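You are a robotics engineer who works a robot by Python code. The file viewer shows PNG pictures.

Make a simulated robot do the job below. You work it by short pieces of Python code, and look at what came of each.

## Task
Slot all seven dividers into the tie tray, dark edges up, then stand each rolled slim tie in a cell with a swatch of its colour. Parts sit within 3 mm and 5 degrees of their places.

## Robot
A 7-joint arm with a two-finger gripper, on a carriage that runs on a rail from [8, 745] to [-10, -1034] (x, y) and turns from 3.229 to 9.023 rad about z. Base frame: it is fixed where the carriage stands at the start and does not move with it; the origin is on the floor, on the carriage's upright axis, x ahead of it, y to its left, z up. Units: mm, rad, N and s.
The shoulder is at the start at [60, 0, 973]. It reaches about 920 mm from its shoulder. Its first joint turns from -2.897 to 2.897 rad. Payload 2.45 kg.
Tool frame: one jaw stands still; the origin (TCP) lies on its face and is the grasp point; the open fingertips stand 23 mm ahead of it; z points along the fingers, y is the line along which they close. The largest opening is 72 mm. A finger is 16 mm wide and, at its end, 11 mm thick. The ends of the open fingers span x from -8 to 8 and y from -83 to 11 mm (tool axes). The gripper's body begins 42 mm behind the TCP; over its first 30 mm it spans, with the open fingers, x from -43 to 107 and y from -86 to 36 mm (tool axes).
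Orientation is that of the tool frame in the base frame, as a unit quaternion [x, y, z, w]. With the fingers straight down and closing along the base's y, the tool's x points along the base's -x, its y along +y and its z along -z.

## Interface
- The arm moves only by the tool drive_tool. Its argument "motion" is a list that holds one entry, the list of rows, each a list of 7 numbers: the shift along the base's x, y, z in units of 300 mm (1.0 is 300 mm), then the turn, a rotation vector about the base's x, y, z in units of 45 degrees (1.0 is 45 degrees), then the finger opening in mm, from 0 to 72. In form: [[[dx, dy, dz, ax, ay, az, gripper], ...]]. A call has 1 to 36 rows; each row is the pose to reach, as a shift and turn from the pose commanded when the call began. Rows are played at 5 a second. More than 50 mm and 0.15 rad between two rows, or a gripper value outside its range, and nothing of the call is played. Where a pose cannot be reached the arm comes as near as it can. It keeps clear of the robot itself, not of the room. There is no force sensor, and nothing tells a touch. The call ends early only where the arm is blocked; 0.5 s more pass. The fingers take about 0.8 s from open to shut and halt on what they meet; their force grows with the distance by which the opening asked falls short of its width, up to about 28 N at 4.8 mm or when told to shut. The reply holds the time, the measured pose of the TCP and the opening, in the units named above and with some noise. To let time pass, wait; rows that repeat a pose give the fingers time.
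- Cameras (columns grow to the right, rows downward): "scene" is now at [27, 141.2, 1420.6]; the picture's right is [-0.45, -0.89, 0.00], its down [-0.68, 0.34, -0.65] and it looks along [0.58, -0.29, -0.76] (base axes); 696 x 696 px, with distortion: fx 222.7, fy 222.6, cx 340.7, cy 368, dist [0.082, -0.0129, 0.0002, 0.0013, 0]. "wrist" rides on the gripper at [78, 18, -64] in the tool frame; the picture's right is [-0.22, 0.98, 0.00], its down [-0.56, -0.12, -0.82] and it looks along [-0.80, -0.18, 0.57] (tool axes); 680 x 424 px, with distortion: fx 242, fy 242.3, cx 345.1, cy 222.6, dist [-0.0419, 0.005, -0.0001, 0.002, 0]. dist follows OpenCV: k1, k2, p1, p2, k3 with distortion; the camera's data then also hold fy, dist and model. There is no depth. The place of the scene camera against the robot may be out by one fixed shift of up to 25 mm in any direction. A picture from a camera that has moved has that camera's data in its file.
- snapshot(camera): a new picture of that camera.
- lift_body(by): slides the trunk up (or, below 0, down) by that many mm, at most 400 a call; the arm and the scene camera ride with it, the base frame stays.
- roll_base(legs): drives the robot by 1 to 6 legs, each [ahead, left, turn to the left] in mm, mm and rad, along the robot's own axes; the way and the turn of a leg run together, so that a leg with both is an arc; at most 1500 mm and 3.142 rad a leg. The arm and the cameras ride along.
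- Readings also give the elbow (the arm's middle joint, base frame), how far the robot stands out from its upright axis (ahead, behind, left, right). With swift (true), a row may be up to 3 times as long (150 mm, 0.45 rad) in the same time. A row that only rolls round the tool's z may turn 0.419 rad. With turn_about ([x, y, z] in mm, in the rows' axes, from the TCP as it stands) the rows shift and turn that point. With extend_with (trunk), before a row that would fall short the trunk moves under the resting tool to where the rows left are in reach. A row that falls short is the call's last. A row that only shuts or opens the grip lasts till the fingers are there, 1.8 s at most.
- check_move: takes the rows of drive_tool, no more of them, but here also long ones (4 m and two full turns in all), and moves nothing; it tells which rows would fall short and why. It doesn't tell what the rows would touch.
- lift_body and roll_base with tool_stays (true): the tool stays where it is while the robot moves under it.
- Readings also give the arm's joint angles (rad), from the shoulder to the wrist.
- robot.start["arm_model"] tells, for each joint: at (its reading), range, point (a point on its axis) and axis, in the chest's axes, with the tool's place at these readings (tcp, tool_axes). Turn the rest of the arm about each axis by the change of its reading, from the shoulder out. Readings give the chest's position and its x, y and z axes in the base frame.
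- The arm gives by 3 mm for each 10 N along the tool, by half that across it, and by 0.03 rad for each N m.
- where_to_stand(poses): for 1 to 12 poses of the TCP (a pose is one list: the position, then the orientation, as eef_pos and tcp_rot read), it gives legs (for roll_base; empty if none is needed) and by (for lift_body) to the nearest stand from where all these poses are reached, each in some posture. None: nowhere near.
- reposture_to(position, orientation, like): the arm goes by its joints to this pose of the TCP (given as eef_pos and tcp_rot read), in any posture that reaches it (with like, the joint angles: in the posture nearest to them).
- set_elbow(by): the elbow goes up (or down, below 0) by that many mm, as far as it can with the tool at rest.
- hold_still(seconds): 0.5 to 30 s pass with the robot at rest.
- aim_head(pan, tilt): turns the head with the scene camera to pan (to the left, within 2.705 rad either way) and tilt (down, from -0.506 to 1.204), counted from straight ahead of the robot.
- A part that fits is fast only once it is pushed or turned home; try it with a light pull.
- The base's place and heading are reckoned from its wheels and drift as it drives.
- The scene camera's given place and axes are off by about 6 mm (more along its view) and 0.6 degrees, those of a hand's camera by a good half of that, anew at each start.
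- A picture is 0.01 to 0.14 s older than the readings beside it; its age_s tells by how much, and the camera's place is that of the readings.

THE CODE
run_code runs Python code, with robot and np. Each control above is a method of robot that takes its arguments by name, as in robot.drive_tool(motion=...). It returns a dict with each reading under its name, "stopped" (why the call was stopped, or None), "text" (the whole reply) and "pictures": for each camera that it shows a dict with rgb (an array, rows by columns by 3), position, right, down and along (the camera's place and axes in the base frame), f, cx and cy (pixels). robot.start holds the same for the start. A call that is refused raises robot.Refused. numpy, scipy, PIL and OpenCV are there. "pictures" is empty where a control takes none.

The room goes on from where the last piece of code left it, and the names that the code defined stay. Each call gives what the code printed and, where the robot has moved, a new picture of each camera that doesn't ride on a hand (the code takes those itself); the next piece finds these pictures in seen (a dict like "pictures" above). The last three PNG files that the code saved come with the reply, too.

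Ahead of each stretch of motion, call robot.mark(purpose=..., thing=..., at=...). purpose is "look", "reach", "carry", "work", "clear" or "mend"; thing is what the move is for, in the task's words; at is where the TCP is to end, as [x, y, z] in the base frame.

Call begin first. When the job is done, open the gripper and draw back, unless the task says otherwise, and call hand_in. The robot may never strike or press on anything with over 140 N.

Request:
begin()

```text
The code runs in /workdir/runs/start0.
time_s: 0.0
eef_pos: [217.8, -379.2, 1103.2]
tcp_rot: [0.001, 1.0, 0.0, -0.001]
gripper_width: 72.2
joint angles: [0.684, 0.164, -0.565, 1.805, -0.312, 1.419, -1.684]
elbow: [123.1, -79.1, 1368.5]
trunk travel left (down, up): [-456.0, 134.0]
robot x, y, heading: [-0.3, -0.3, 0.001]
stands out: [276.0, 228.0, 957.0, 1246.0]
chest position: [-0.1, 0.5, 972.7]
chest axes: [[1.0, 0.0, 0.0], [0.0, 1.0, 0.0], [0.0, 0.0, 1.0]]
head pan, tilt: [-0.463, 0.867]
at 0 s; pictures: scene
```

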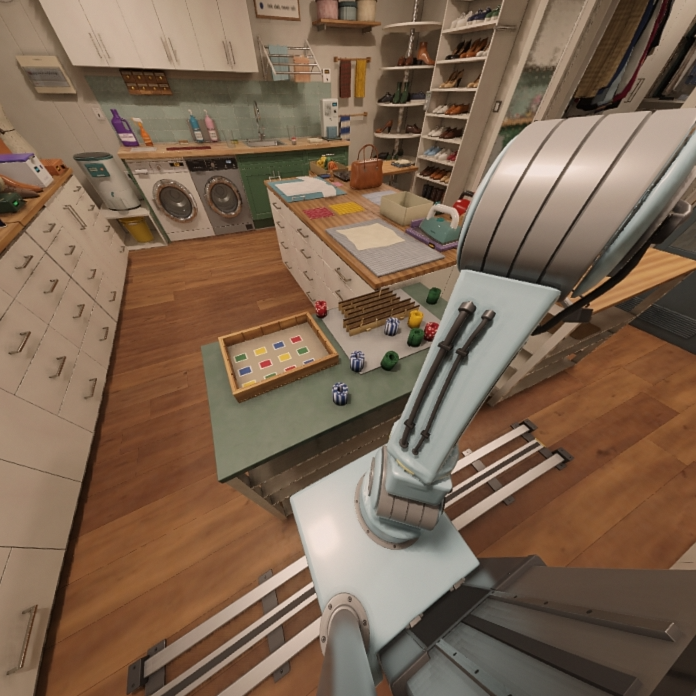

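```python
import cv2, json
from PIL import Image
s=robot.start
print(s.keys())
for k,v in s.items():
    if k!='pictures': print(k, v)
p=s['pictures']
for c in p:
    print(c,{k:v for k,v in p[c].items() if k!='rgb'})
im=p['scene']['rgb']
Image.fromarray(im[270:430,200:460]).resize((1560,960),Image.LANCZOS).save('a.png')
w=robot.snapshot(camera='wrist')
print(w.keys())
print({k:v for k,v in w['pictures']['wrist'].items() if k!='rgb'})
Image.fromarray(w['pictures']['wrist']['rgb']).resize((1360,848),Image.LANCZOS).save('b.png')
```

```text
dict_keys(['stopped', 'text', 'time_s', 'eef_pos', 'tcp_rot', 'gripper_width', 'joint angles', 'elbow', 'trunk travel left (down, up)', 'robot x, y, heading', 'stands out', 'chest position', 'chest axes', 'head pan, tilt', 'pictures', 'arm_model'])
stopped None
text time_s: 0.0
eef_pos: [217.8, -379.2, 1103.2]
tcp_rot: [0.001, 1.0, 0.0, -0.001]
gripper_width: 72.2
joint angles: [0.684, 0.164, -0.565, 1.805, -0.312, 1.419, -1.684]
elbow: [123.1, -79.1, 1368.5]
trunk travel left (down, up): [-456.0, 134.0]
robot x, y, heading: [-0.3, -0.3, 0.001]
stands out: [276.0, 228.0, 957.0, 1246.0]
chest position: [-0.1, 0.5, 972.7]
chest axes: [[1.0, 0.0, 0.0], [0.0, 1.0, 0.0], [0.0, 0.0, 1.0]]
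head pan, tilt: [-0.463, 0.867]
time_s 0.0
eef_pos [217.8, -379.2, 1103.2]
tcp_rot [0.001, 1.0, 0.0, -0.001]
gripper_width 72.2
joint angles [0.684, 0.164, -0.565, 1.805, -0.312, 1.419, -1.684]
elbow [123.1, -79.1, 1368.5]
trunk travel left (down, up) [-456.0, 134.0]
robot x, y, heading [-0.3, -0.3, 0.001]
stands out [276.0, 228.0, 957.0, 1246.0]
chest position [-0.1, 0.5, 972.7]
chest axes [[1.0, 0.0, 0.0], [0.0, 1.0, 0.0], [0.0, 0.0, 1.0]]
head pan, tilt [-0.463, 0.867]
arm_model {'at': [0.68469, 0.16424, -0.56514, 1.80519, -0.31172, 1.41913, -1.68372], 'range': [[-2.86234, 2.86234], [-1.46608, 2.05949], [-2.56563, 2.56563], [0.03491, 2.56563], [-2.86234, 2.86234], [-2.86234, 2.86234], [-3.00197, 3.00197]], 'point': [[60.0, 0.0, -168.4], [60.0, 0.0, 0.0], [75.4, -12.6, 120.1], [123.1, -78.0, 395.1], [158.5, -182.7, 392.9], [217.7, -379.3, 312.9], [217.7, -379.3, 242.9]], 'axis': [[0.0, 0.0, -1.0], [0.6324, 0.7746, 0.0], [0.1266, -0.1034, 0.9865], [0.9434, 0.32, -0.0875], [0.2689, -0.892, -0.3634], [0.8604, -0.0976, -0.5002], [0.0, 0.0, -1.0]], 'slides': [False, False, False, False, False, False, False], 'tcp': [217.7, -379.3, 131.3], 'tool_axes': [[-1.0, 0.0, 0.0], [0.0, 1.0, 0.0], [0.0, 0.0, -1.0]]}
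scene {'position': array([  27. ,  141.2, 1420.6]), 'right': array([-0.4463, -0.8949,  0.    ]), 'down': array([-0.6828,  0.3406, -0.6464]), 'along': array([ 0.5784, -0.2885, -0.763 ]), 'f': 222.7, 'cx': 340.7, 'cy': 368.0, 'fy': 222.6, 'dist': array([ 0.082 , -0.0129,  0.0002,  0.0013,  0.    ]), 'model': 'radial', 'age_s': 0.02}
wrist {'position': array([ 140.1, -362.8, 1167.2]), 'right': array([ 2.182e-01,  9.759e-01, -6.000e-04]), 'down': array([ 0.5598, -0.1246,  0.8193]), 'along': array([ 0.7994, -0.1791, -0.5735]), 'f': 242.0, 'cx': 345.1, 'cy': 222.6, 'fy': 242.3, 'dist': array([-0.0419,  0.005 , -0.0001,  0.002 ,  0.    ]), 'model': 'radial', 'age_s': 0.02}
dict_keys(['stopped', 'text', 'taken', 'pictures'])
{'position': array([ 140.1, -362.8, 1167.2]), 'right': array([ 2.182e-01,  9.759e-01, -6.000e-04]), 'down': array([ 0.5598, -0.1246,  0.8193]), 'along': array([ 0.7994, -0.1791, -0.5735]), 'f': 242.0, 'cx': 345.1, 'cy': 222.6, 'fy': 242.3, 'dist': array([-0.0419,  0.005 , -0.0001,  0.002 ,  0.    ]), 'model': 'radial', 'age_s': 0.02}
at 0 s; pictures: a.png, b.png
```

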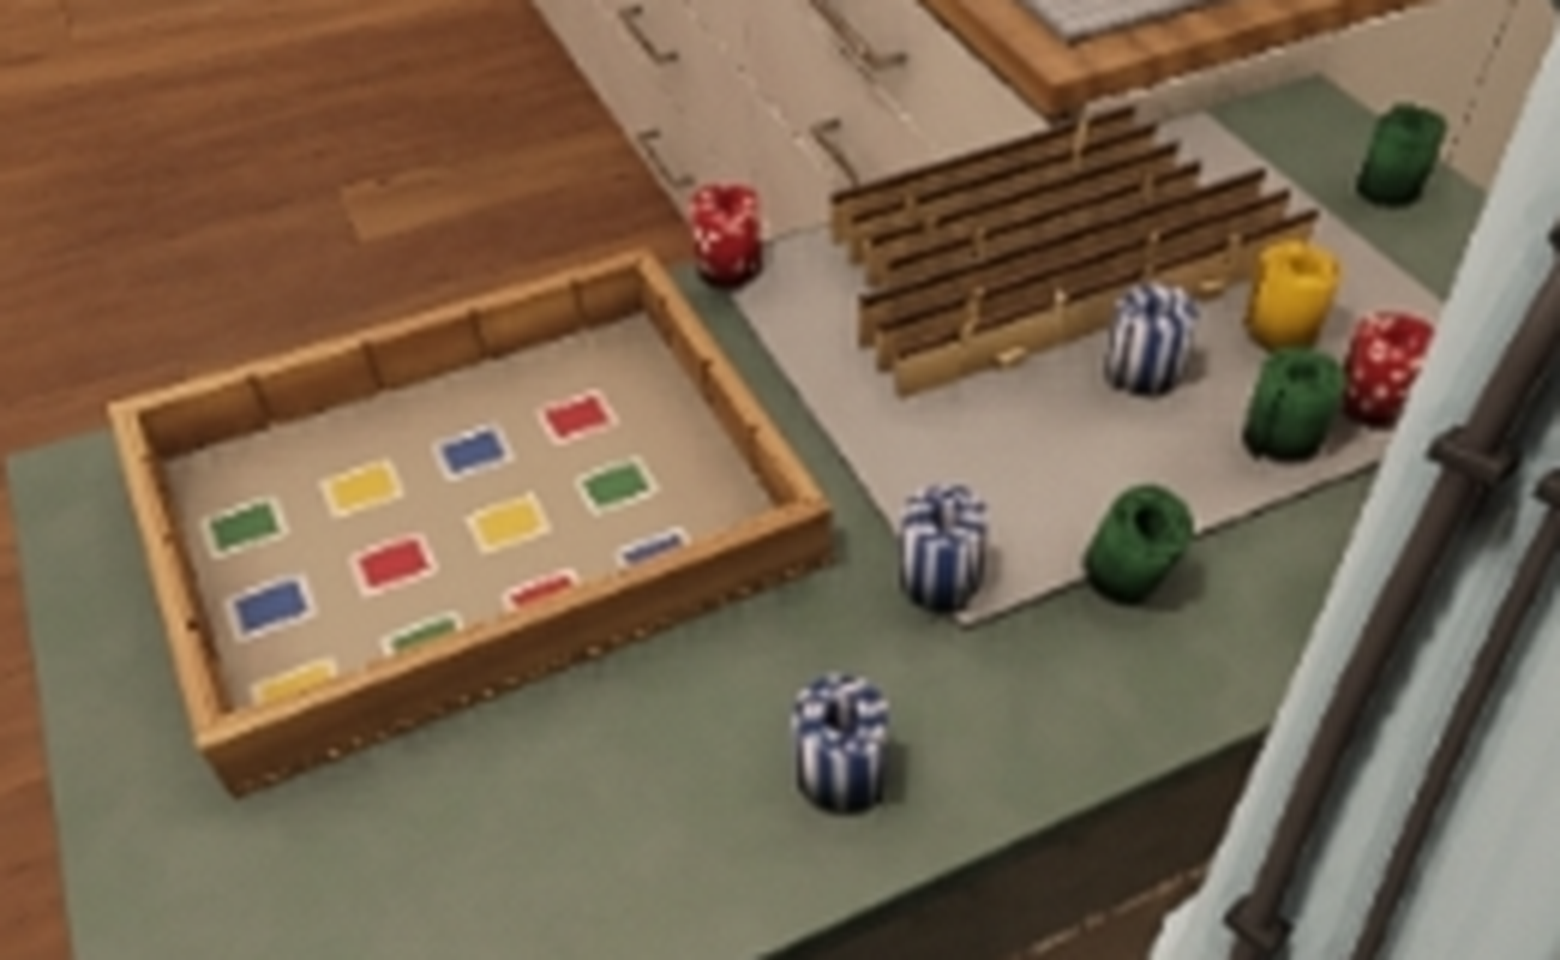

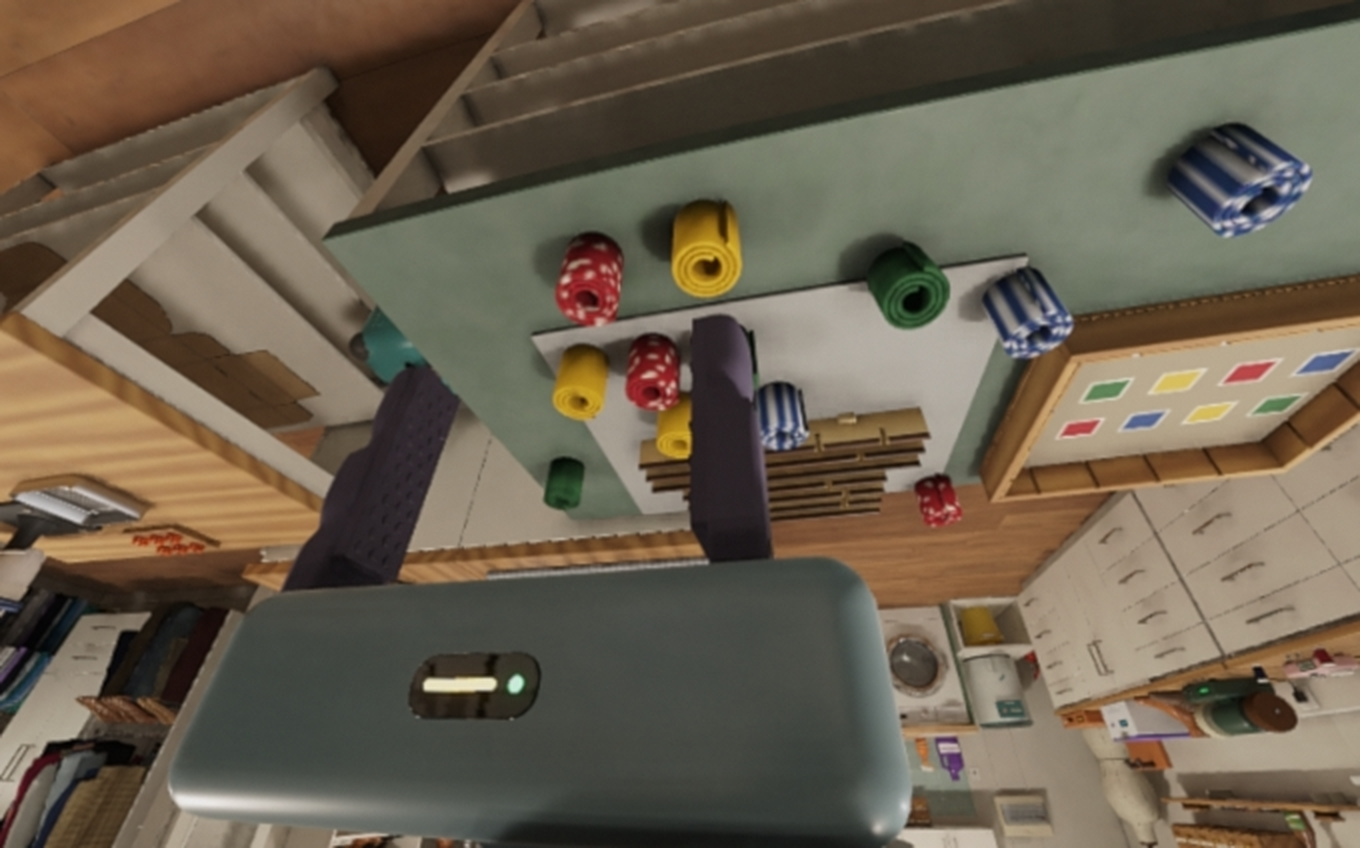

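```python
from scipy.spatial.transform import Rotation as Rot
from scipy.optimize import least_squares
def KD(p):
    return np.array([[p['f'],0,p['cx']],[0,p['fy'],p['cy']],[0,0,1.]]), np.array(p['dist'],float)
def RC(p):
    M=np.array([p['right'],p['down'],p['along']],float).T
    U,S,Vt=np.linalg.svd(M); return U@Vt
def rays(p,uv):
    K,D=KD(p); uv=np.array(uv,float).reshape(-1,1,2)
    n=cv2.undistortPointsIter(uv,K,D,None,None,(3,100,1e-10)).reshape(-1,2)
    d=np.c_[n,np.ones(len(n))]@RC(p).T
    return d/np.linalg.norm(d,axis=1)[:,None]
def onz(p,uv,z):
    d=rays(p,uv); o=np.array(p['position'],float)
    return o+d*((z-o[2])/d[:,2])[:,None]
def proj(p,X):
    K,D=KD(p); X=np.array(X,float).reshape(-1,3)
    c=(X-p['position'])@RC(p)
    x=c[:,0]/c[:,2]; y=c[:,1]/c[:,2]; r2=x*x+y*y
    k1,k2,p1,p2,k3=D
    rad=1+k1*r2+k2*r2**2+k3*r2**3
    xd=x*rad+2*p1*x*y+p2*(r2+2*x*x); yd=y*rad+p1*(r2+2*y*y)+2*p2*x*y
    return np.c_[K[0,0]*xd+K[0,2],K[1,1]*yd+K[1,2]]
def tri(obs):
    A=np.zeros((3,3));b=np.zeros(3);L=[]
    for p,uv in obs:
        d=rays(p,[uv])[0];o=np.array(p['position'],float);M=np.eye(3)-np.outer(d,d);A+=M;b+=M@o;L.append((M,o))
    X=np.linalg.solve(A,b)
    return X,[round(float(np.linalg.norm(M@(X-o))),1) for M,o in L]
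from PIL import ImageDraw
def crop(p,x0,y0,x1,y1,k,name,grid=20,pts=None,gain=1.0,lines=None,rot=False):
    im=p['rgb'] if isinstance(p,dict) else p
    im=np.clip(im.astype(float)*gain,0,255).astype(np.uint8)
    I=Image.fromarray(im[y0:y1,x0:x1]).resize(((x1-x0)*k,(y1-y0)*k),Image.BICUBIC)
    d=ImageDraw.Draw(I)
    f=lambda u,v:((u-x0+.5)*k,(v-y0+.5)*k)
    if grid:
        for u in range((x0//grid+1)*grid,x1,grid):
            a=f(u,0)[0]; d.line([a,0,a,8],fill=(0,255,255)); d.text((a+2,8),str(u),fill=(0,255,255))
        for v in range((y0//grid+1)*grid,y1,grid):
            a=f(0,v)[1]; d.line([0,a,8,a],fill=(0,255,255)); d.text((10,a-5),str(v),fill=(0,255,255))
    if pts is not None:
        for u,v in pts:
            a,b=f(u,v); d.line([a-4,b,a+4,b],fill=(0,255,255)); d.line([a,b-4,a,b+4],fill=(0,255,255))
    if lines is not None:
        for l in lines:
            d.line([f(u,v) for u,v in l],fill=(255,0,255))
    I.save(name)
def snap(cam,n=1):
    ps=[robot.snapshot(camera=cam)['pictures'][cam] for i in range(n)]
    p=dict(ps[-1]); p['rgb']=np.mean([q['rgb'].astype(float) for q in ps],0).round().astype(np.uint8)
    for k in ['position','right','down','along']: p[k]=np.mean([q[k] for q in ps],0)
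    return p
S0=snap('scene',6); W0=snap('wrist',6)
crop(S0,210,305,350,410,10,'a.png',10)
crop(S0,310,275,450,410,10,'b.png',10)
crop(W0,470,120,680,270,7,'c.png',10)
```

```text
at 0 s; pictures: a.png, b.png, c.png
```

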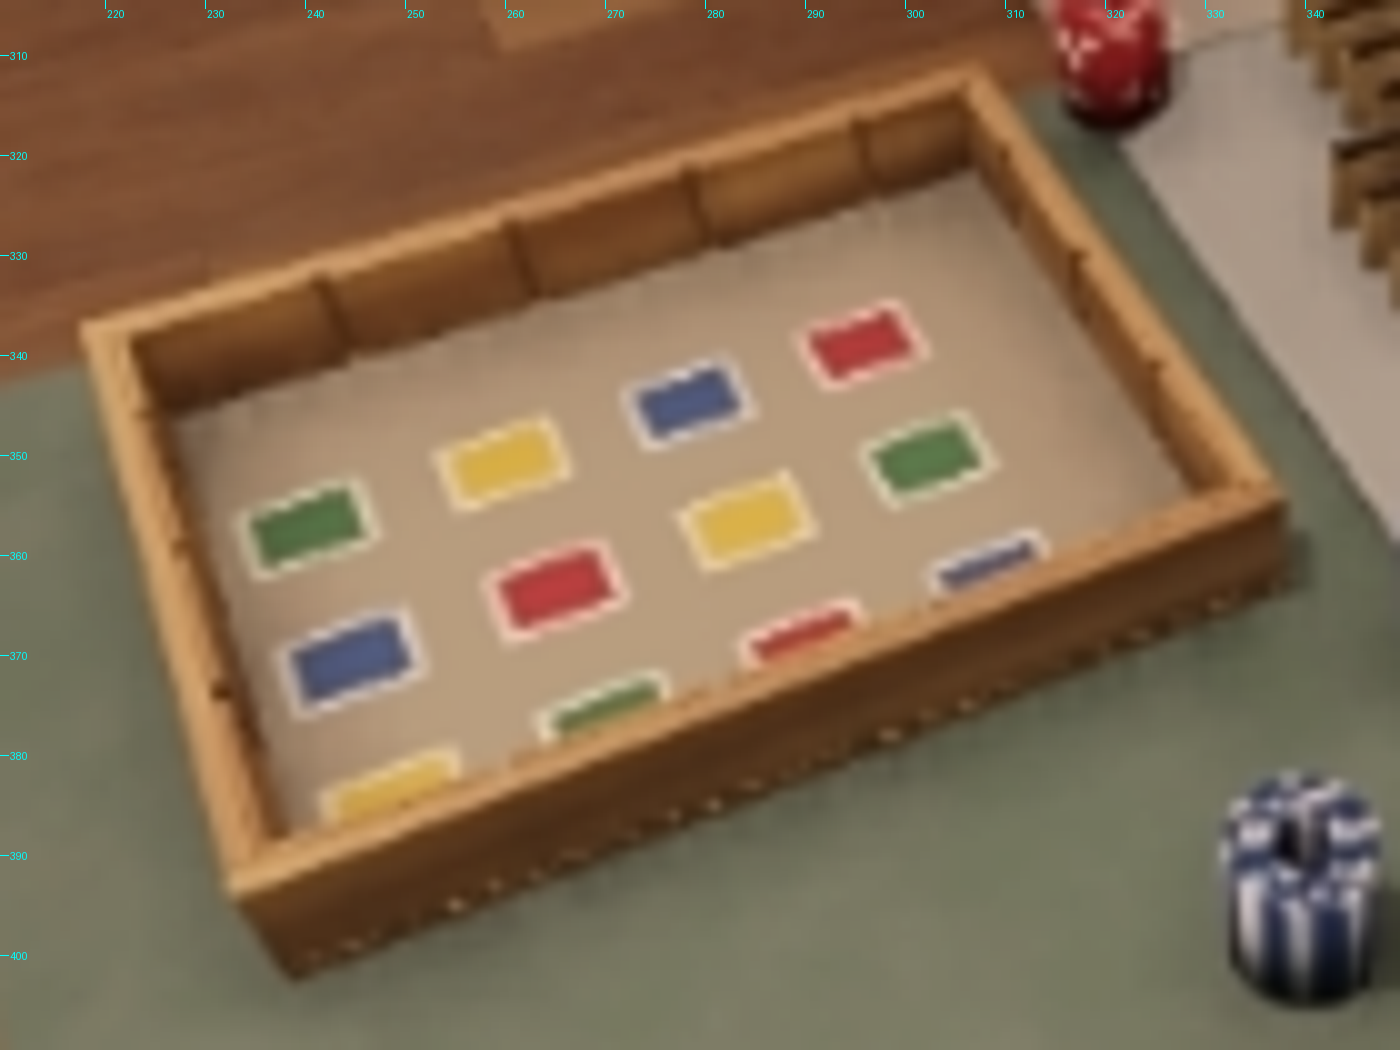

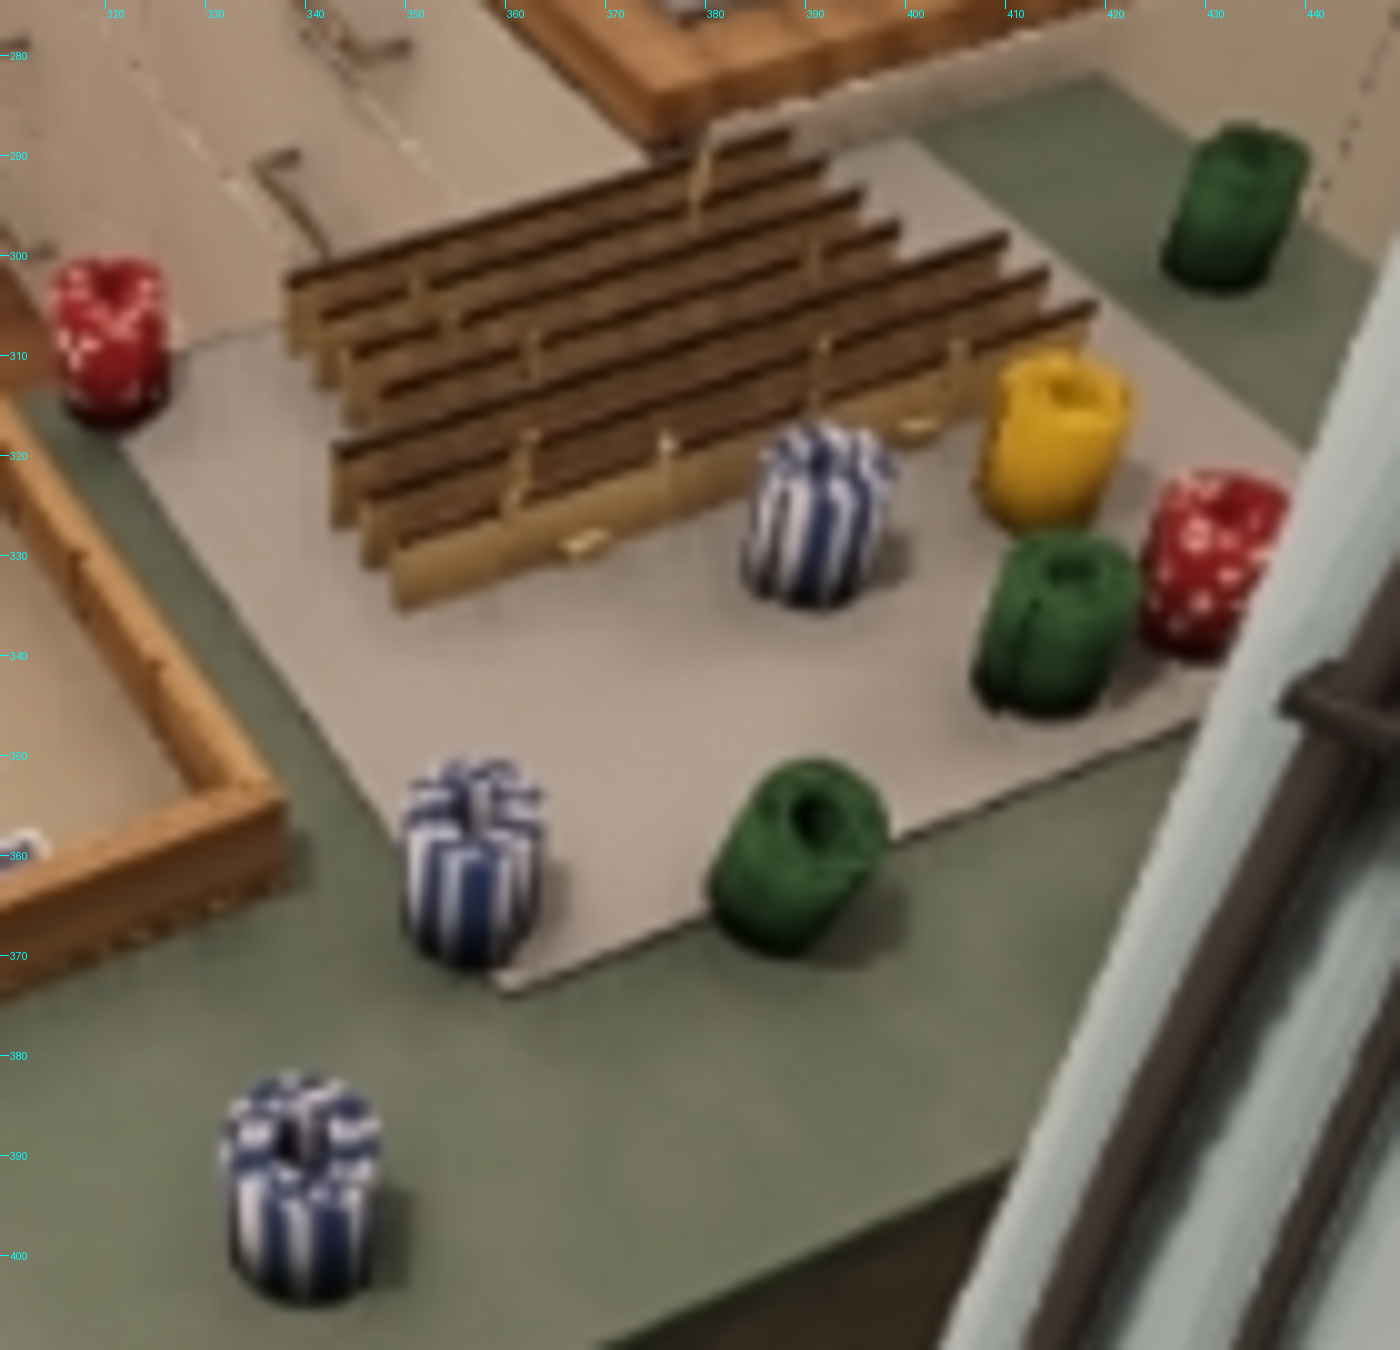

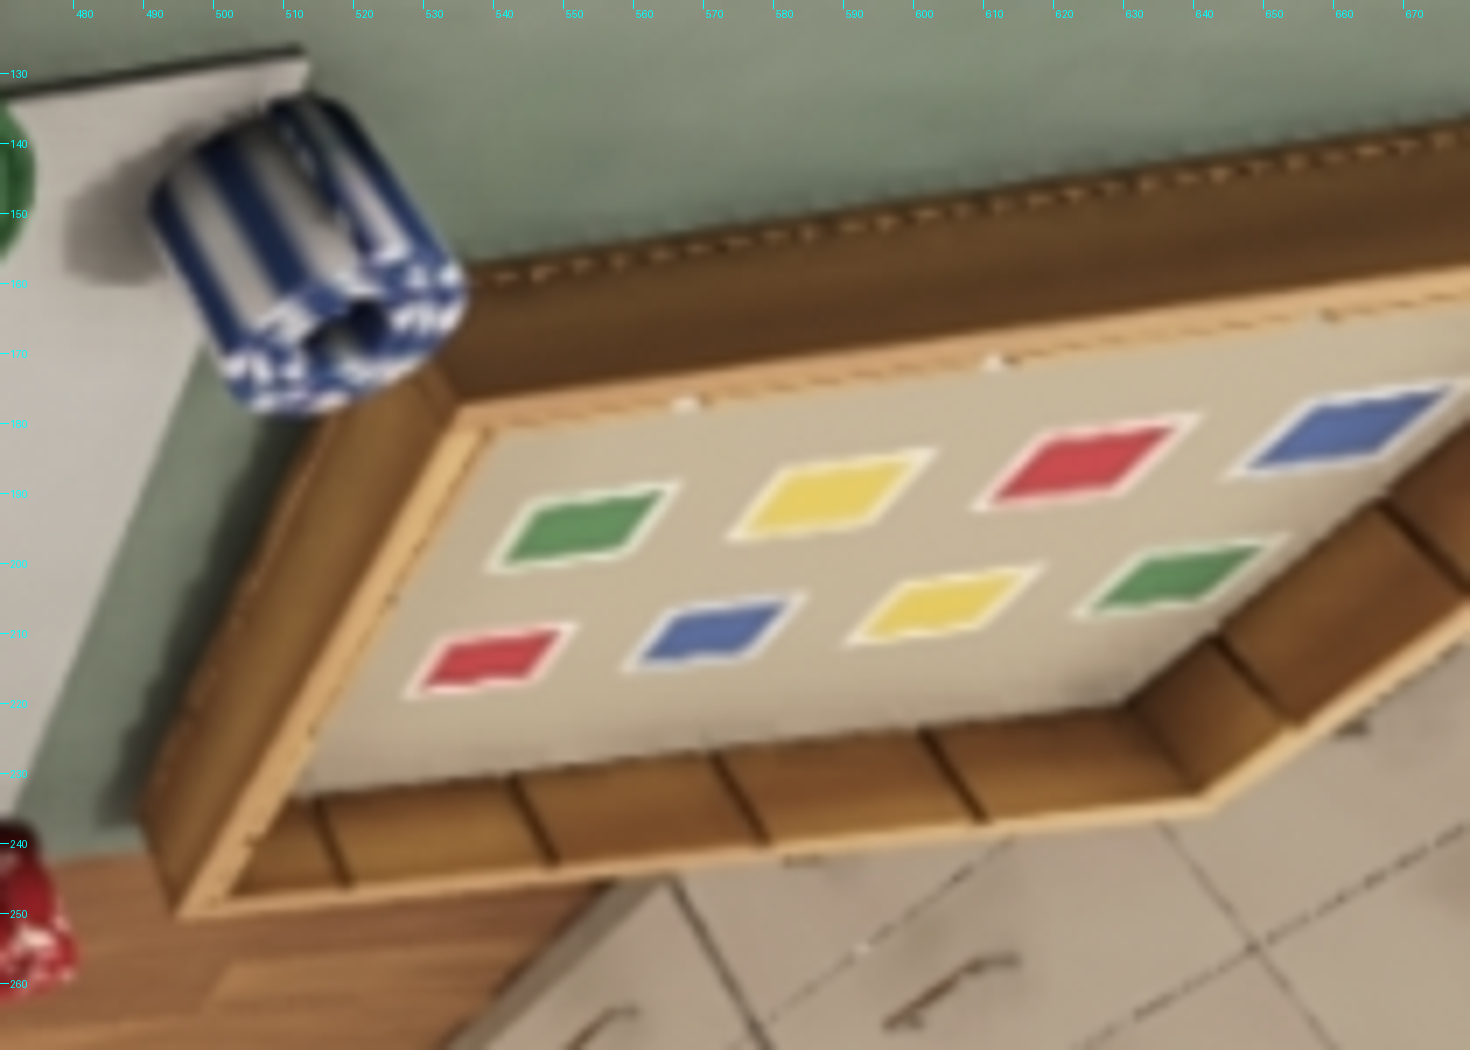

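```python
def cp(x0,y0,k,a,b): return (x0+a/k-.5,y0+b/k-.5)
sa=lambda a,b:cp(210,305,10,a,b); sb=lambda a,b:cp(310,275,10,a,b); wc=lambda a,b:cp(470,120,7,a,b)
pairs={'g1':(sa(307,527),wc(1178,577)),'y1':(sa(503,463),wc(945,604)),'b1':(sa(688,403),wc(714,631)),'r1':(sa(862,345),wc(491,660)),
'b2':(sa(352,660),wc(1352,429)),'r2':(sa(556,588),wc(1086,463)),'y2':(sa(748,521),wc(832,494)),'g2':(sa(928,459),wc(584,526)),
'cornerFR':(sa(975,62),wc(178,918)),'cornerFL':(sa(80,325),wc(1212,812)),'cornerNR':(sa(1287,495),wc(460,406)),'mat':(sb(503,995),wc(308,55)),
'blue1':(sb(300,1145),(1255/2,200/2)),'blue2':(sb(474,805),wc(345,335)),'green':(sb(820,815),(915/2,297/2))}
for k,(a,b) in pairs.items():
    X,e=tri([(S0,a),(W0,b)]); print(k,X.round(1),e)
crop(W0,250,80,490,280,6,'c.png',10,gain=1.2)
crop(W0,310,190,480,275,9,'b.png',10,gain=1.4)
```

```text
g1 [696.8 218.4 815.4] [0.3, 0.3]
y1 [698.2 147.6 814.9] [0.4, 0.4]
b1 [700.6  76.4 813.4] [0.7, 0.7]
r1 [702.9   5.1 813. ] [0.9, 0.9]
b2 [623.5 216.6 816.9] [0.1, 0.1]
r2 [626.1 145.9 815.7] [0.4, 0.4]
y2 [627.6  75.  814.9] [1.1, 1.1]
g2 [629.8   4.1 813.6] [1.3, 1.3]
cornerFR [803.7 -86.7 852.6] [1.7, 1.7]
cornerFL [790.1 265.8 857.6] [1.0, 1.0]
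cornerNR [515.2 -92.9 854.4] [2.1, 2.1]
mat [ 433.7 -137.4  807.7] [2.6, 2.6]
blue1 [377.  -29.9 858.4] [2.0, 2.0]
blue2 [ 468.9 -141.4  868.3] [3.3, 3.3]
green [ 414.  -245.9  863.7] [4.9, 4.9]
at 0 s; pictures: c.png, b.png
```

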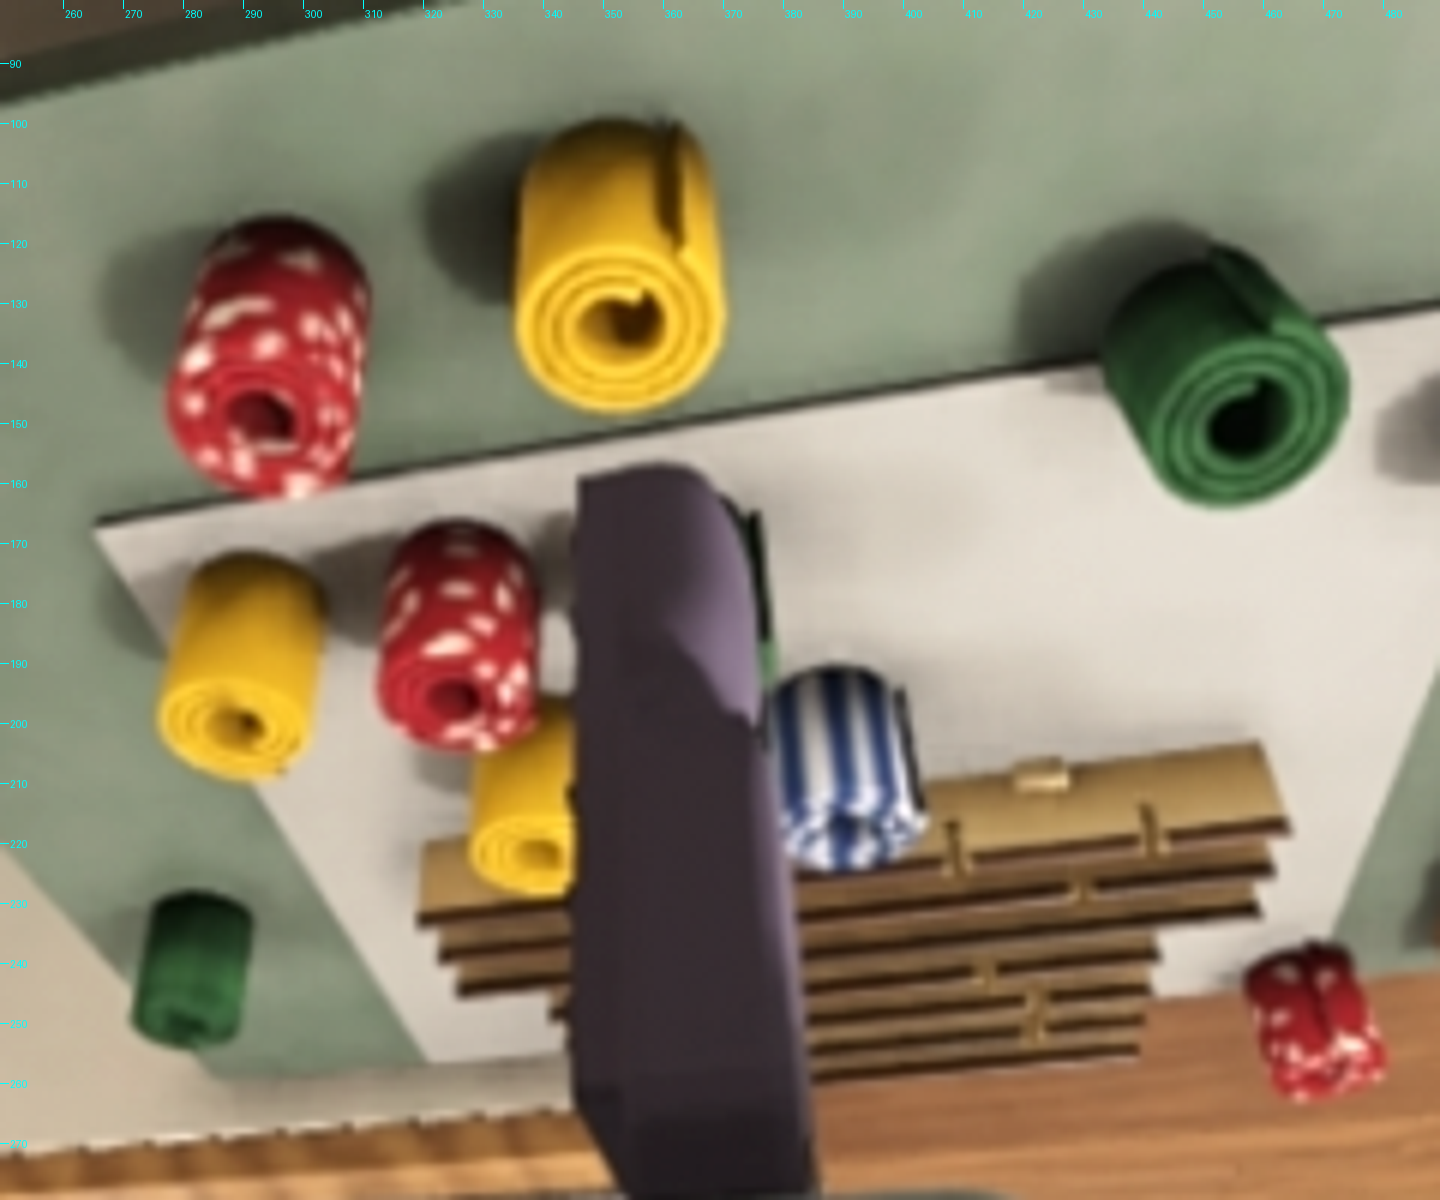

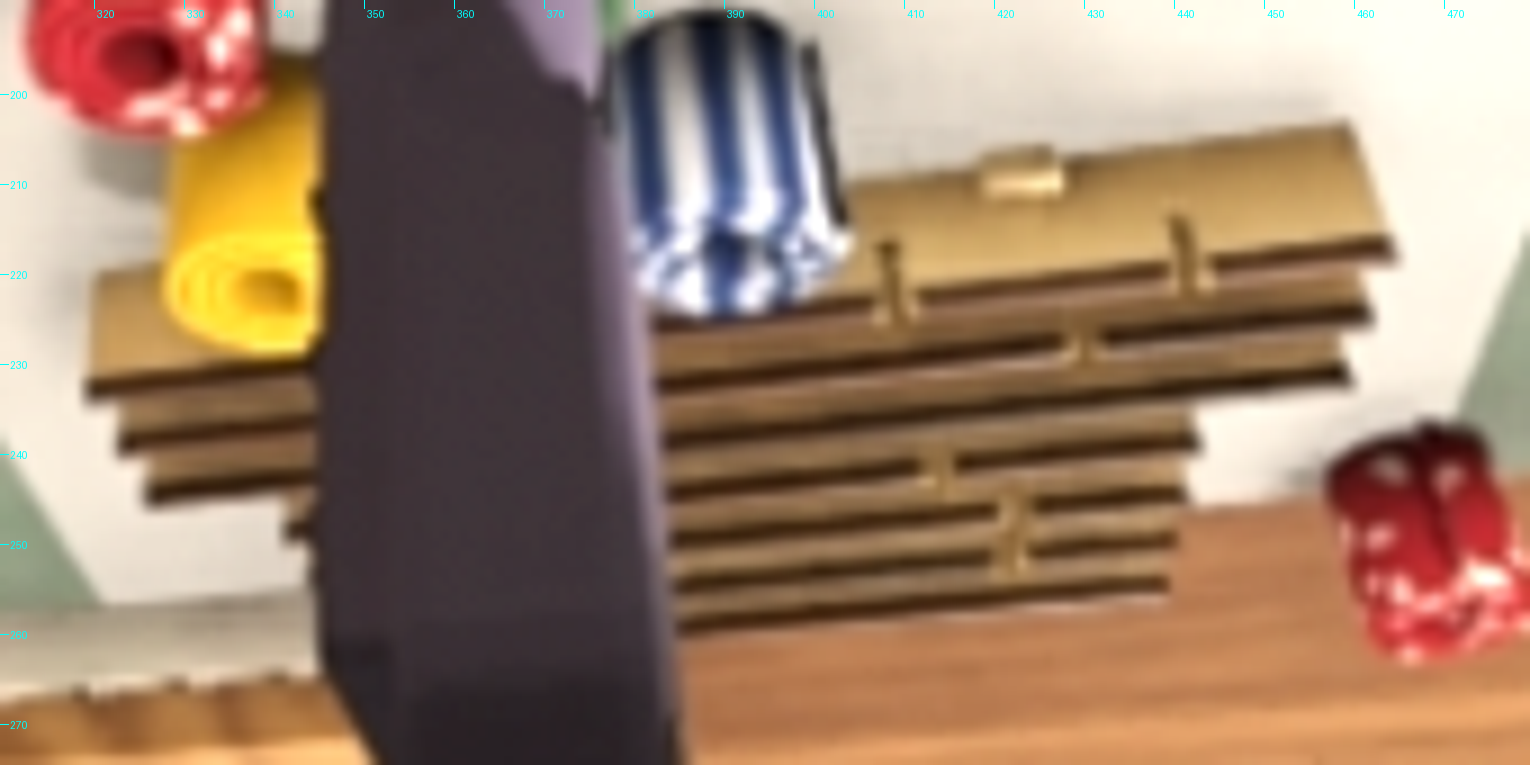

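```python
wb=lambda a,b:cp(310,190,9,a,b); wd=lambda a,b:cp(250,80,6,a,b)
ends={'L1':((sb(392,552),wb(1394,248)),(sb(1097,305),wb(86,393))),
'L2':((sb(362,502),wb(1373,314)),(sb(1050,270),wb(118,448))),
'L3':((sb(333,447),wb(1352,373)),(sb(1010,236),wb(146,497))),
'S1':((sb(378,392),wb(1200,439)),(sb(901,225),wb(283,535))),
'S2':((sb(350,358),wb(1187,492)),),'S3':((sb(320,318),wb(1178,540)),),'S4':((sb(288,277),wb(1168,584)),)}
for k,v in ends.items():
    for a,b in v:
        X,e=tri([(S0,a),(W0,b)]); print(k,X.round(1),e, onz(W0,[b],848).round(1))
for nm,a in [('L1n',(1188,275)),('L1n',(895,303)),('L2n',(1083,347)),('S1n',(937,465)),('S2n',(1015,508)),('S3n',(1010,553))]:
    print(nm,onz(W0,[wb(*a)],848).round(1))
for nm,a in [('red',(262,415)),('yel',(622,322)),('grn',(1247,422)),('yel',(235,725)),('red',(455,697)),('yel',(532,855)),('blue',(850,830)),('grn',(188,1025)),('red',(1325,1068))]:
    print(nm,onz(W0,[wd(*a)],864).round(1))
for nm,a in [('grn',(1072,570)),('red',(1218,502)),('yel',(1068,385)),('blue',(828,460)),('grn',(1255,152)),('red',(110,282))]:
    print(nm,onz(S0,[sb(*a)],864).round(1))
def Ryaw(deg):
    a=np.radians(deg); x=np.array([np.cos(a),np.sin(a),0]); z=np.array([0,0,-1.]); return np.array([x,np.cross(z,x),z]).T
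def pose(p,deg): return list(map(float,p))+list(Rot.from_matrix(Ryaw(deg)).as_quat())
print(robot.where_to_stand(poses=[pose([790,-350,860],90),pose([790,-350,860],270),pose([790,-350,950],270),pose([700,218,870],180),pose([735,90,950],270),pose([640,180,950],180)])['text'])
print(robot.where_to_stand(poses=[pose([790,-350,860],90),pose([790,-350,860],270),pose([740,-650,870],180),pose([740,-650,950],180),pose([700,218,870],180),pose([735,90,950],270),pose([640,180,950],180)])['text'])
```

```text
L1 [ 628.8 -194.4  843.3] [0.1, 0.1] [[ 622.  -196.8  848. ]]
L1 [ 629.9 -540.7  842.8] [4.1, 4.1] [[ 615.3 -534.8  848. ]]
L2 [ 657.3 -195.7  845.7] [1.1, 1.1] [[ 651.7 -197.   848. ]]
L2 [ 662.3 -541.3  841.4] [3.9, 3.9] [[ 645.  -534.7  848. ]]
L3 [ 686.9 -197.5  848.5] [3.9, 3.9] [[ 680.3 -197.8  848. ]]
L3 [ 691.  -541.3  842. ] [4.1, 4.1] [[ 673.5 -534.9  848. ]]
S1 [ 716.5 -233.7  845.6] [2.7, 2.7] [[ 707.  -234.8  848. ]]
S1 [ 723.7 -506.3  840.7] [3.2, 3.2] [[ 704.6 -500.8  848. ]]
S2 [ 744.2 -234.6  846.2] [1.5, 1.5] [[ 737.6 -235.4  848. ]]
S3 [ 773.4 -234.7  847.4] [2.1, 2.1] [[ 767.7 -235.1  848. ]]
S4 [ 805.7 -234.9  847.3] [3.2, 3.2] [[ 797.2 -235.3  848. ]]
L1n [[ 622.9 -246.3  848. ]]
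L1n [[ 619.3 -319.   848. ]]
L2n [[ 651.1 -270.3  848. ]]
S1n [[ 705.3 -307.7  848. ]]
S2n [[ 736.1 -284.7  848. ]]
S3n [[ 764.7 -285.2  848. ]]
red [[ 353.4 -492.1  864. ]]
yel [[ 347.  -397.5  864. ]]
grn [[ 409.8 -246.5  864. ]]
yel [[ 465.6 -547.9  864. ]]
red [[ 468.2 -474.6  864. ]]
yel [[ 557.3 -471.7  864. ]]
blue [[ 566.8 -358.1  864. ]]
grn [[ 649.9 -650.1  864. ]]
red [[ 803.5 -154.6  864. ]]
grn [[ 482.5 -404.4  864. ]]
red [[ 489.  -478.3  864. ]]
yel [[ 574.3 -475.3  864. ]]
blue [[ 578.4 -361.9  864. ]]
grn [[ 673.9 -656.8  864. ]]
red [[ 818.8 -156.1  864. ]]
legs: None
by: None
legs: None
by: None
at 0 s; pictures: scene
```

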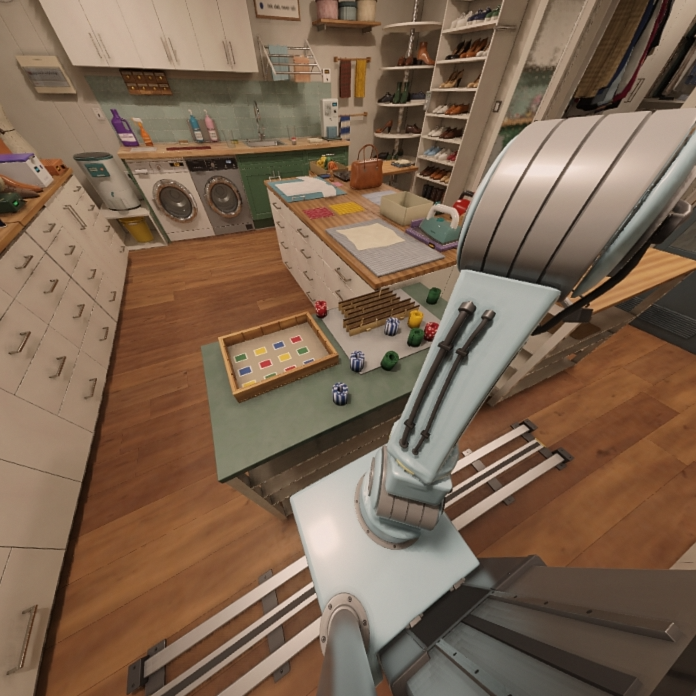

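```python
am=robot.start['arm_model']
Q0=np.array(am['at']);PT=np.array(am['point'],float);AX=np.array(am['axis'],float);AX/=np.linalg.norm(AX,axis=1)[:,None];RNG=np.array(am['range'])
def fk(q,chest=(0,0,972.7),full=False):
    R=np.eye(3);t=np.zeros(3);pts=[]
    for i in range(7):
        pts.append(R@PT[i]+t+chest)
        Ri=Rot.from_rotvec(AX[i]*(q[i]-Q0[i])).as_matrix()
        t=t+R@(PT[i]-Ri@PT[i]);R=R@Ri
    p=R@np.array(am['tcp'])+t+chest; Rt=R@np.array(am['tool_axes'],float).T
    return (p,Rt,np.array(pts)) if full else (p,Rt)
def ik(p,R,q0,chest=(0,0,972.7)):
    def f(q):
        a,b=fk(q,chest); return np.r_[a-p,300*Rot.from_matrix(b@R.T).as_rotvec(),0.5*(q-q0)]
    r=least_squares(f,np.clip(q0,RNG[:,0]+1e-3,RNG[:,1]-1e-3),bounds=(RNG[:,0],RNG[:,1]))
    return r.x,np.linalg.norm(r.fun[:6])
print(fk(np.zeros(7),full=True))
for p,y in [([625,-367,855],90),([625,-367,855],270),([797,-367,855],90),([797,-367,855],270),([797,-367,950],270),([700,218,870],180),([735,90,950],270),([735,90,950],90),([650,-650,870],180),([803,-154,870],180)]:
    q,e=ik(np.array(p,float),Ryaw(y),Q0); print(p,y,q.round(2),round(e,1), robot.where_to_stand(poses=[pose(p,y)])['text'].replace('\n',' '))
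```

```text
(array([ 5.99016042e+01, -4.58582650e-02,  1.88420280e+03]), array([[ 9.99999999e-01,  2.72738310e-05,  3.13245535e-05],
       [-2.72736658e-05,  1.00000000e+00, -5.27395669e-06],
       [-3.13246973e-05,  5.27310235e-06,  9.99999999e-01]]), array([[ 6.00000000e+01,  0.00000000e+00,  8.04300000e+02],
       [ 6.00000000e+01,  0.00000000e+00,  9.72700000e+02],
       [ 5.99932992e+01, -2.10007901e-02,  1.09443713e+03],
       [ 9.82339396e+01, -2.99888989e-02,  1.37854117e+03],
       [ 5.99592309e+01,  5.04650154e-02,  1.48224811e+03],
       [ 5.98959157e+01, -4.49005145e-02,  1.70260280e+03],
       [ 5.98981084e+01, -4.52696914e-02,  1.77260280e+03]]))
[625, -367, 855] 90 [ 0.28  1.13 -0.75  1.01  0.29  1.45  0.22] 0.0 legs: [[-2.3, -229.5, 0.0]] by: 0.0
[625, -367, 855] 270 [ 0.55  1.03 -0.05  1.01 -0.31  1.3  -2.54] 0.0 legs: [[-2.3, -229.5, 0.0]] by: 0.0
[797, -367, 855] 90 [ 0.43  1.4  -0.3   0.21 -0.21  1.68  0.57] 78.6 legs: None by: None
[797, -367, 855] 270 [ 0.48  1.4   0.23  0.21 -0.74  1.68 -2.51] 78.6 legs: None by: None
[797, -367, 950] 270 [ 0.48  1.28  0.21  0.21 -0.77  1.81 -2.57] 89.6 legs: None by: None
[700, 218, 870] 180 [-0.51  1.06 -0.44  0.98  0.02  1.4  -0.28] 0.0 legs: [[1.4, 140.1, 0.0]] by: 0.0
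[735, 90, 950] 270 [-0.18  0.98 -0.13  0.83 -0.36  1.6  -1.96] 0.0 legs: [] by: 100.0
[735, 90, 950] 90 [-0.41  1.08 -0.82  0.83  0.17  1.74  0.86] 0.0 legs: [] by: 100.0
[650, -650, 870] 180 [ 0.8   1.39 -0.37  0.21 -0.1   1.59 -1.35] 126.2 legs: [[-5.9, -588.6, 0.0]] by: 0.0
[803, -154, 870] 180 [ 0.18  1.37 -0.21  0.21 -0.38  1.84 -0.81] 24.8 legs: None by: None
at 0 s; pictures: scene
```

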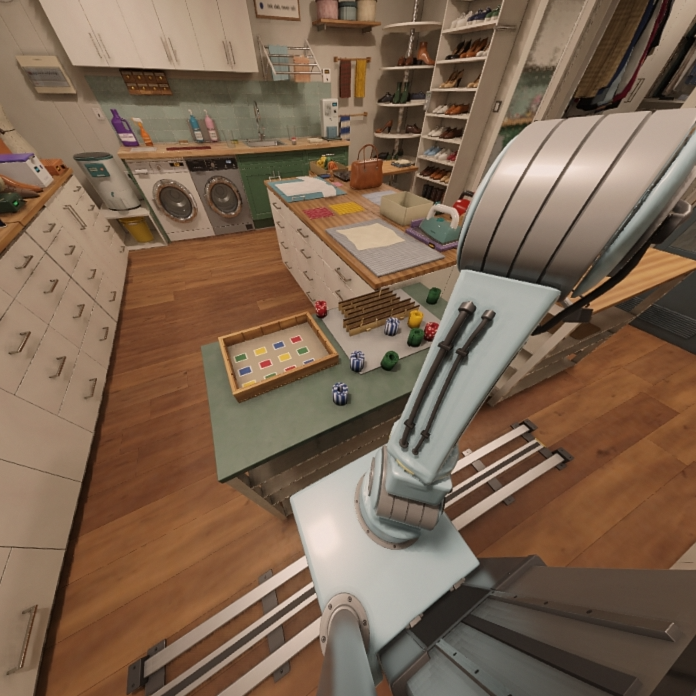

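```python
crop(W0,100,240,480,320,4,'a.png',20,gain=1.3)
crop(S0,330,240,480,310,9,'b.png',10,gain=1.2)
for z in [860,900,940,980]:
    print(z,onz(S0,[sb(655,90),sb(1000,0)],z).round(0).tolist(), onz(W0,[(150,287),(340,272)],z).round(0).tolist())
print(onz(S0,[sb(1098,72),(201,346),(219,482)],808).round(0), onz(W0,[(162,120),wd(215,1078)],808).round(0))
```

```text
860 [[852.0, -453.0, 860.0], [844.0, -647.0, 860.0]] [[821.0, -1271.0, 860.0], [828.0, -533.0, 860.0]]
900 [[793.0, -410.0, 900.0], [786.0, -591.0, 900.0]] [[733.0, -1153.0, 900.0], [738.0, -511.0, 900.0]]
940 [[734.0, -368.0, 940.0], [727.0, -535.0, 940.0]] [[644.0, -1035.0, 940.0], [649.0, -489.0, 940.0]]
980 [[675.0, -326.0, 980.0], [669.0, -478.0, 980.0]] [[555.0, -916.0, 980.0], [559.0, -467.0, 980.0]]
[[ 836. -719.  808.]
 [ 828.  338.  808.]
 [ 297.  340.  808.]] [[ 288. -706.  808.]
 [ 804. -715.  808.]]
at 0 s; pictures: a.png, b.png
```

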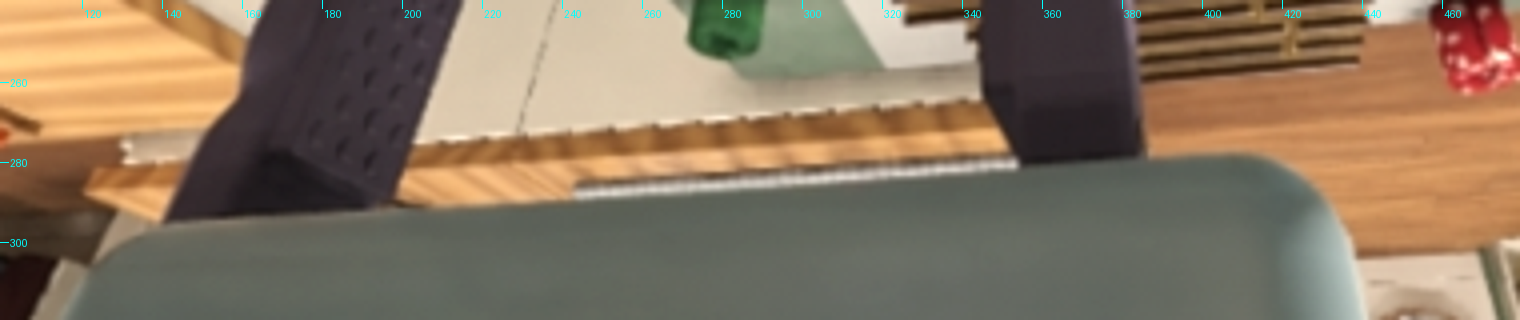

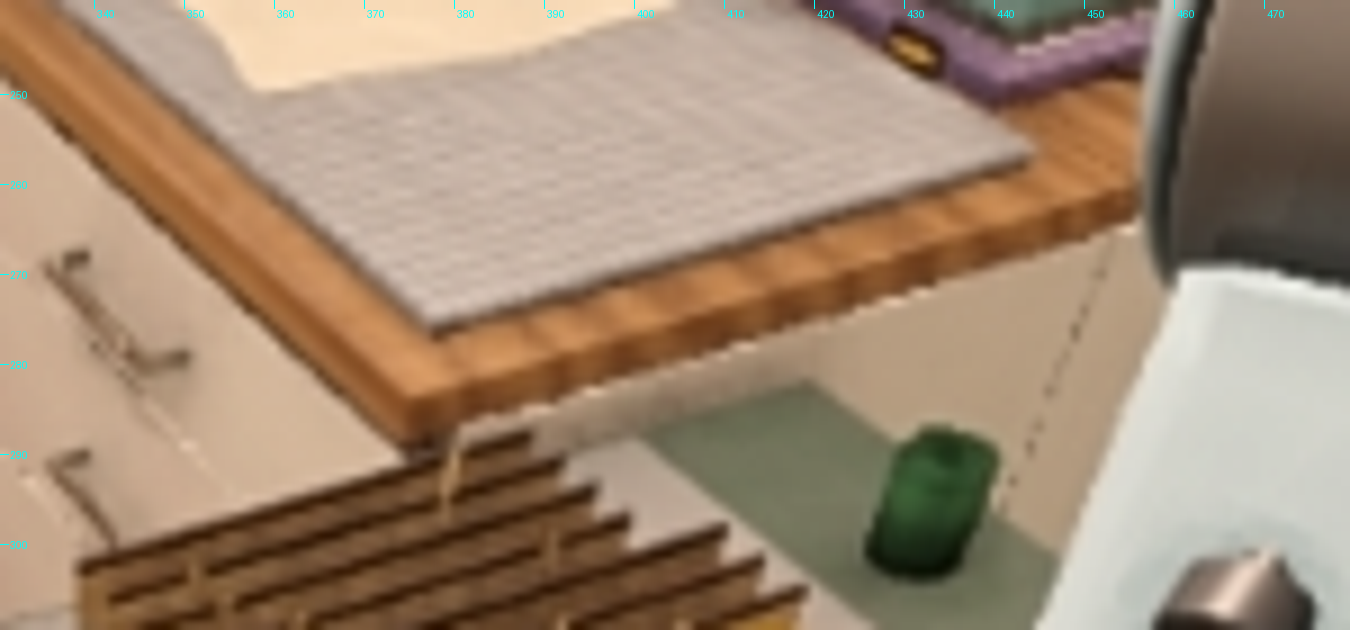

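```python
from scipy.ndimage import gaussian_filter1d, map_coordinates, gaussian_filter
import pickle
LOG=[]
class St: pass
st=St(); st.p=np.array(robot.start['eef_pos'],float); st.R=Ryaw(180); st.g=72.; st.last=robot.start
def show(r):
    R=Rot.from_quat(r['tcp_rot']).as_matrix()
    print('t',r['time_s'],'pos',np.round(r['eef_pos'],1),'yaw %.2f'%(np.degrees(np.arctan2(R[1,0],R[0,0]))%360),'z',R[:,2].round(3),'w',r['gripper_width'],'q',np.round(r['joint angles'],2),'base',r['robot x, y, heading'],'chest',r['chest position'][2],'stopped',r['stopped'])
def sync(r):
    st.p=np.array(r['eef_pos'],float); st.R=Rot.from_quat(r['tcp_rot']).as_matrix(); st.last=r
def plan(wps,v=45.,w=0.135,blend=25.,acc=2.0):
    # wps: list of (p,R,grip[,speed]); returns smooth absolute samples
    P=[st.p];Rs=[st.R];G=[st.g];V=[]
    for q in wps:
        P.append(np.array(q[0],float));Rs.append(q[1] if q[1] is not None else Rs[-1]);G.append(q[2] if len(q)>2 and q[2] is not None else G[-1]);V.append(q[3] if len(q)>3 else v)
    T=[0];rv=[]
    for i in range(len(V)):
        a=Rot.from_matrix(Rs[i+1]@Rs[i].T).as_rotvec(); rv.append(a)
        T.append(T[-1]+max(np.linalg.norm(P[i+1]-P[i])/V[i],np.linalg.norm(a)/w,1e-3))
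    T=np.array(T); n=int(np.ceil(T[-1]+acc-1e-6)); n=max(n,1)
    sc=(n-acc)/T[-1] if n>acc else 1; T=T*sc
    out=[]
    for k in range(1,n+1):
        ts=k-np.linspace(0,acc,21)
        fr=np.clip((ts[:,None]-T[None,:-1])/(T[1:]-T[:-1])[None],0,1).mean(0)
        if k==n: fr=np.ones(len(V))
        p=P[0]+sum(fr[i]*(P[i+1]-P[i]) for i in range(len(V)))
        R=Rs[0]
        for i in range(len(V)): R=Rot.from_rotvec(rv[i]*fr[i]).as_matrix()@R
        g=G[0]+sum(fr[i]*(G[i+1]-G[i]) for i in range(len(V)))
        out.append((p,R,float(np.clip(g,0,72))))
    return out
def torows(S):
    return [[*map(float,(p-st.p)/300),*map(float,Rot.from_matrix(R@st.R.T).as_rotvec()/(np.pi/4)),float(g)] for p,R,g in S]
def play(S,quiet=False,**kw):
    r=None
    while S:
        n=len(S) if len(S)<=36 else 36
        a,S=S[:n],S[n:]
        r=robot.drive_tool(motion=[torows(a)],**kw)
        st.p,st.R,st.g=a[-1]; st.last=r
        if r['stopped']:
            print('STOPPED',r['text']); sync(r); break
    if not quiet: show(r)
    return r
def go(wps,**kw): return play(plan(wps,**kw))
def chk(wps,**kw):
    S=plan(wps,**kw); print(len(S),'rows;',robot.check_move(motion=[torows(S[:36])])['text'])
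def base(dy):
    r=robot.roll_base(legs=[[dy*0.0101,dy,0]]); sync(r); show(r); return r
V={}
V['W0']=W0
def look(name,n=4):
    p=snap('wrist',n); p['last']={k:v for k,v in st.last.items() if k!='pictures'}; V[name]=p; return p
robot.mark(purpose='reach',thing='first long divider',at=[620,-367,852])
r=base(-170)
r=robot.lift_body(by=80); sync(r); show(r)
look('W1')
chk([([610,-367,1010],Ryaw(270),20)])
```

```text
t 1.6 pos [ 217.  -547.8 1103.5] yaw 180.00 z [-0.002  0.    -1.   ] w 72.2 q [ 0.68  0.16 -0.56  1.8  -0.31  1.42 -1.68] base [-2.2, -164.0, -0.0] chest 972.1 stopped None
t 3.2 pos [ 215.7 -547.3 1182.9] yaw 180.00 z [-0.002  0.    -1.   ] w 72.2 q [ 0.69  0.16 -0.56  1.8  -0.32  1.43 -1.68] base [-1.2, -170.5, 0.0] chest 1049.7 stopped None
14 rows; every row is in reach
at 3 s; pictures: scene
```

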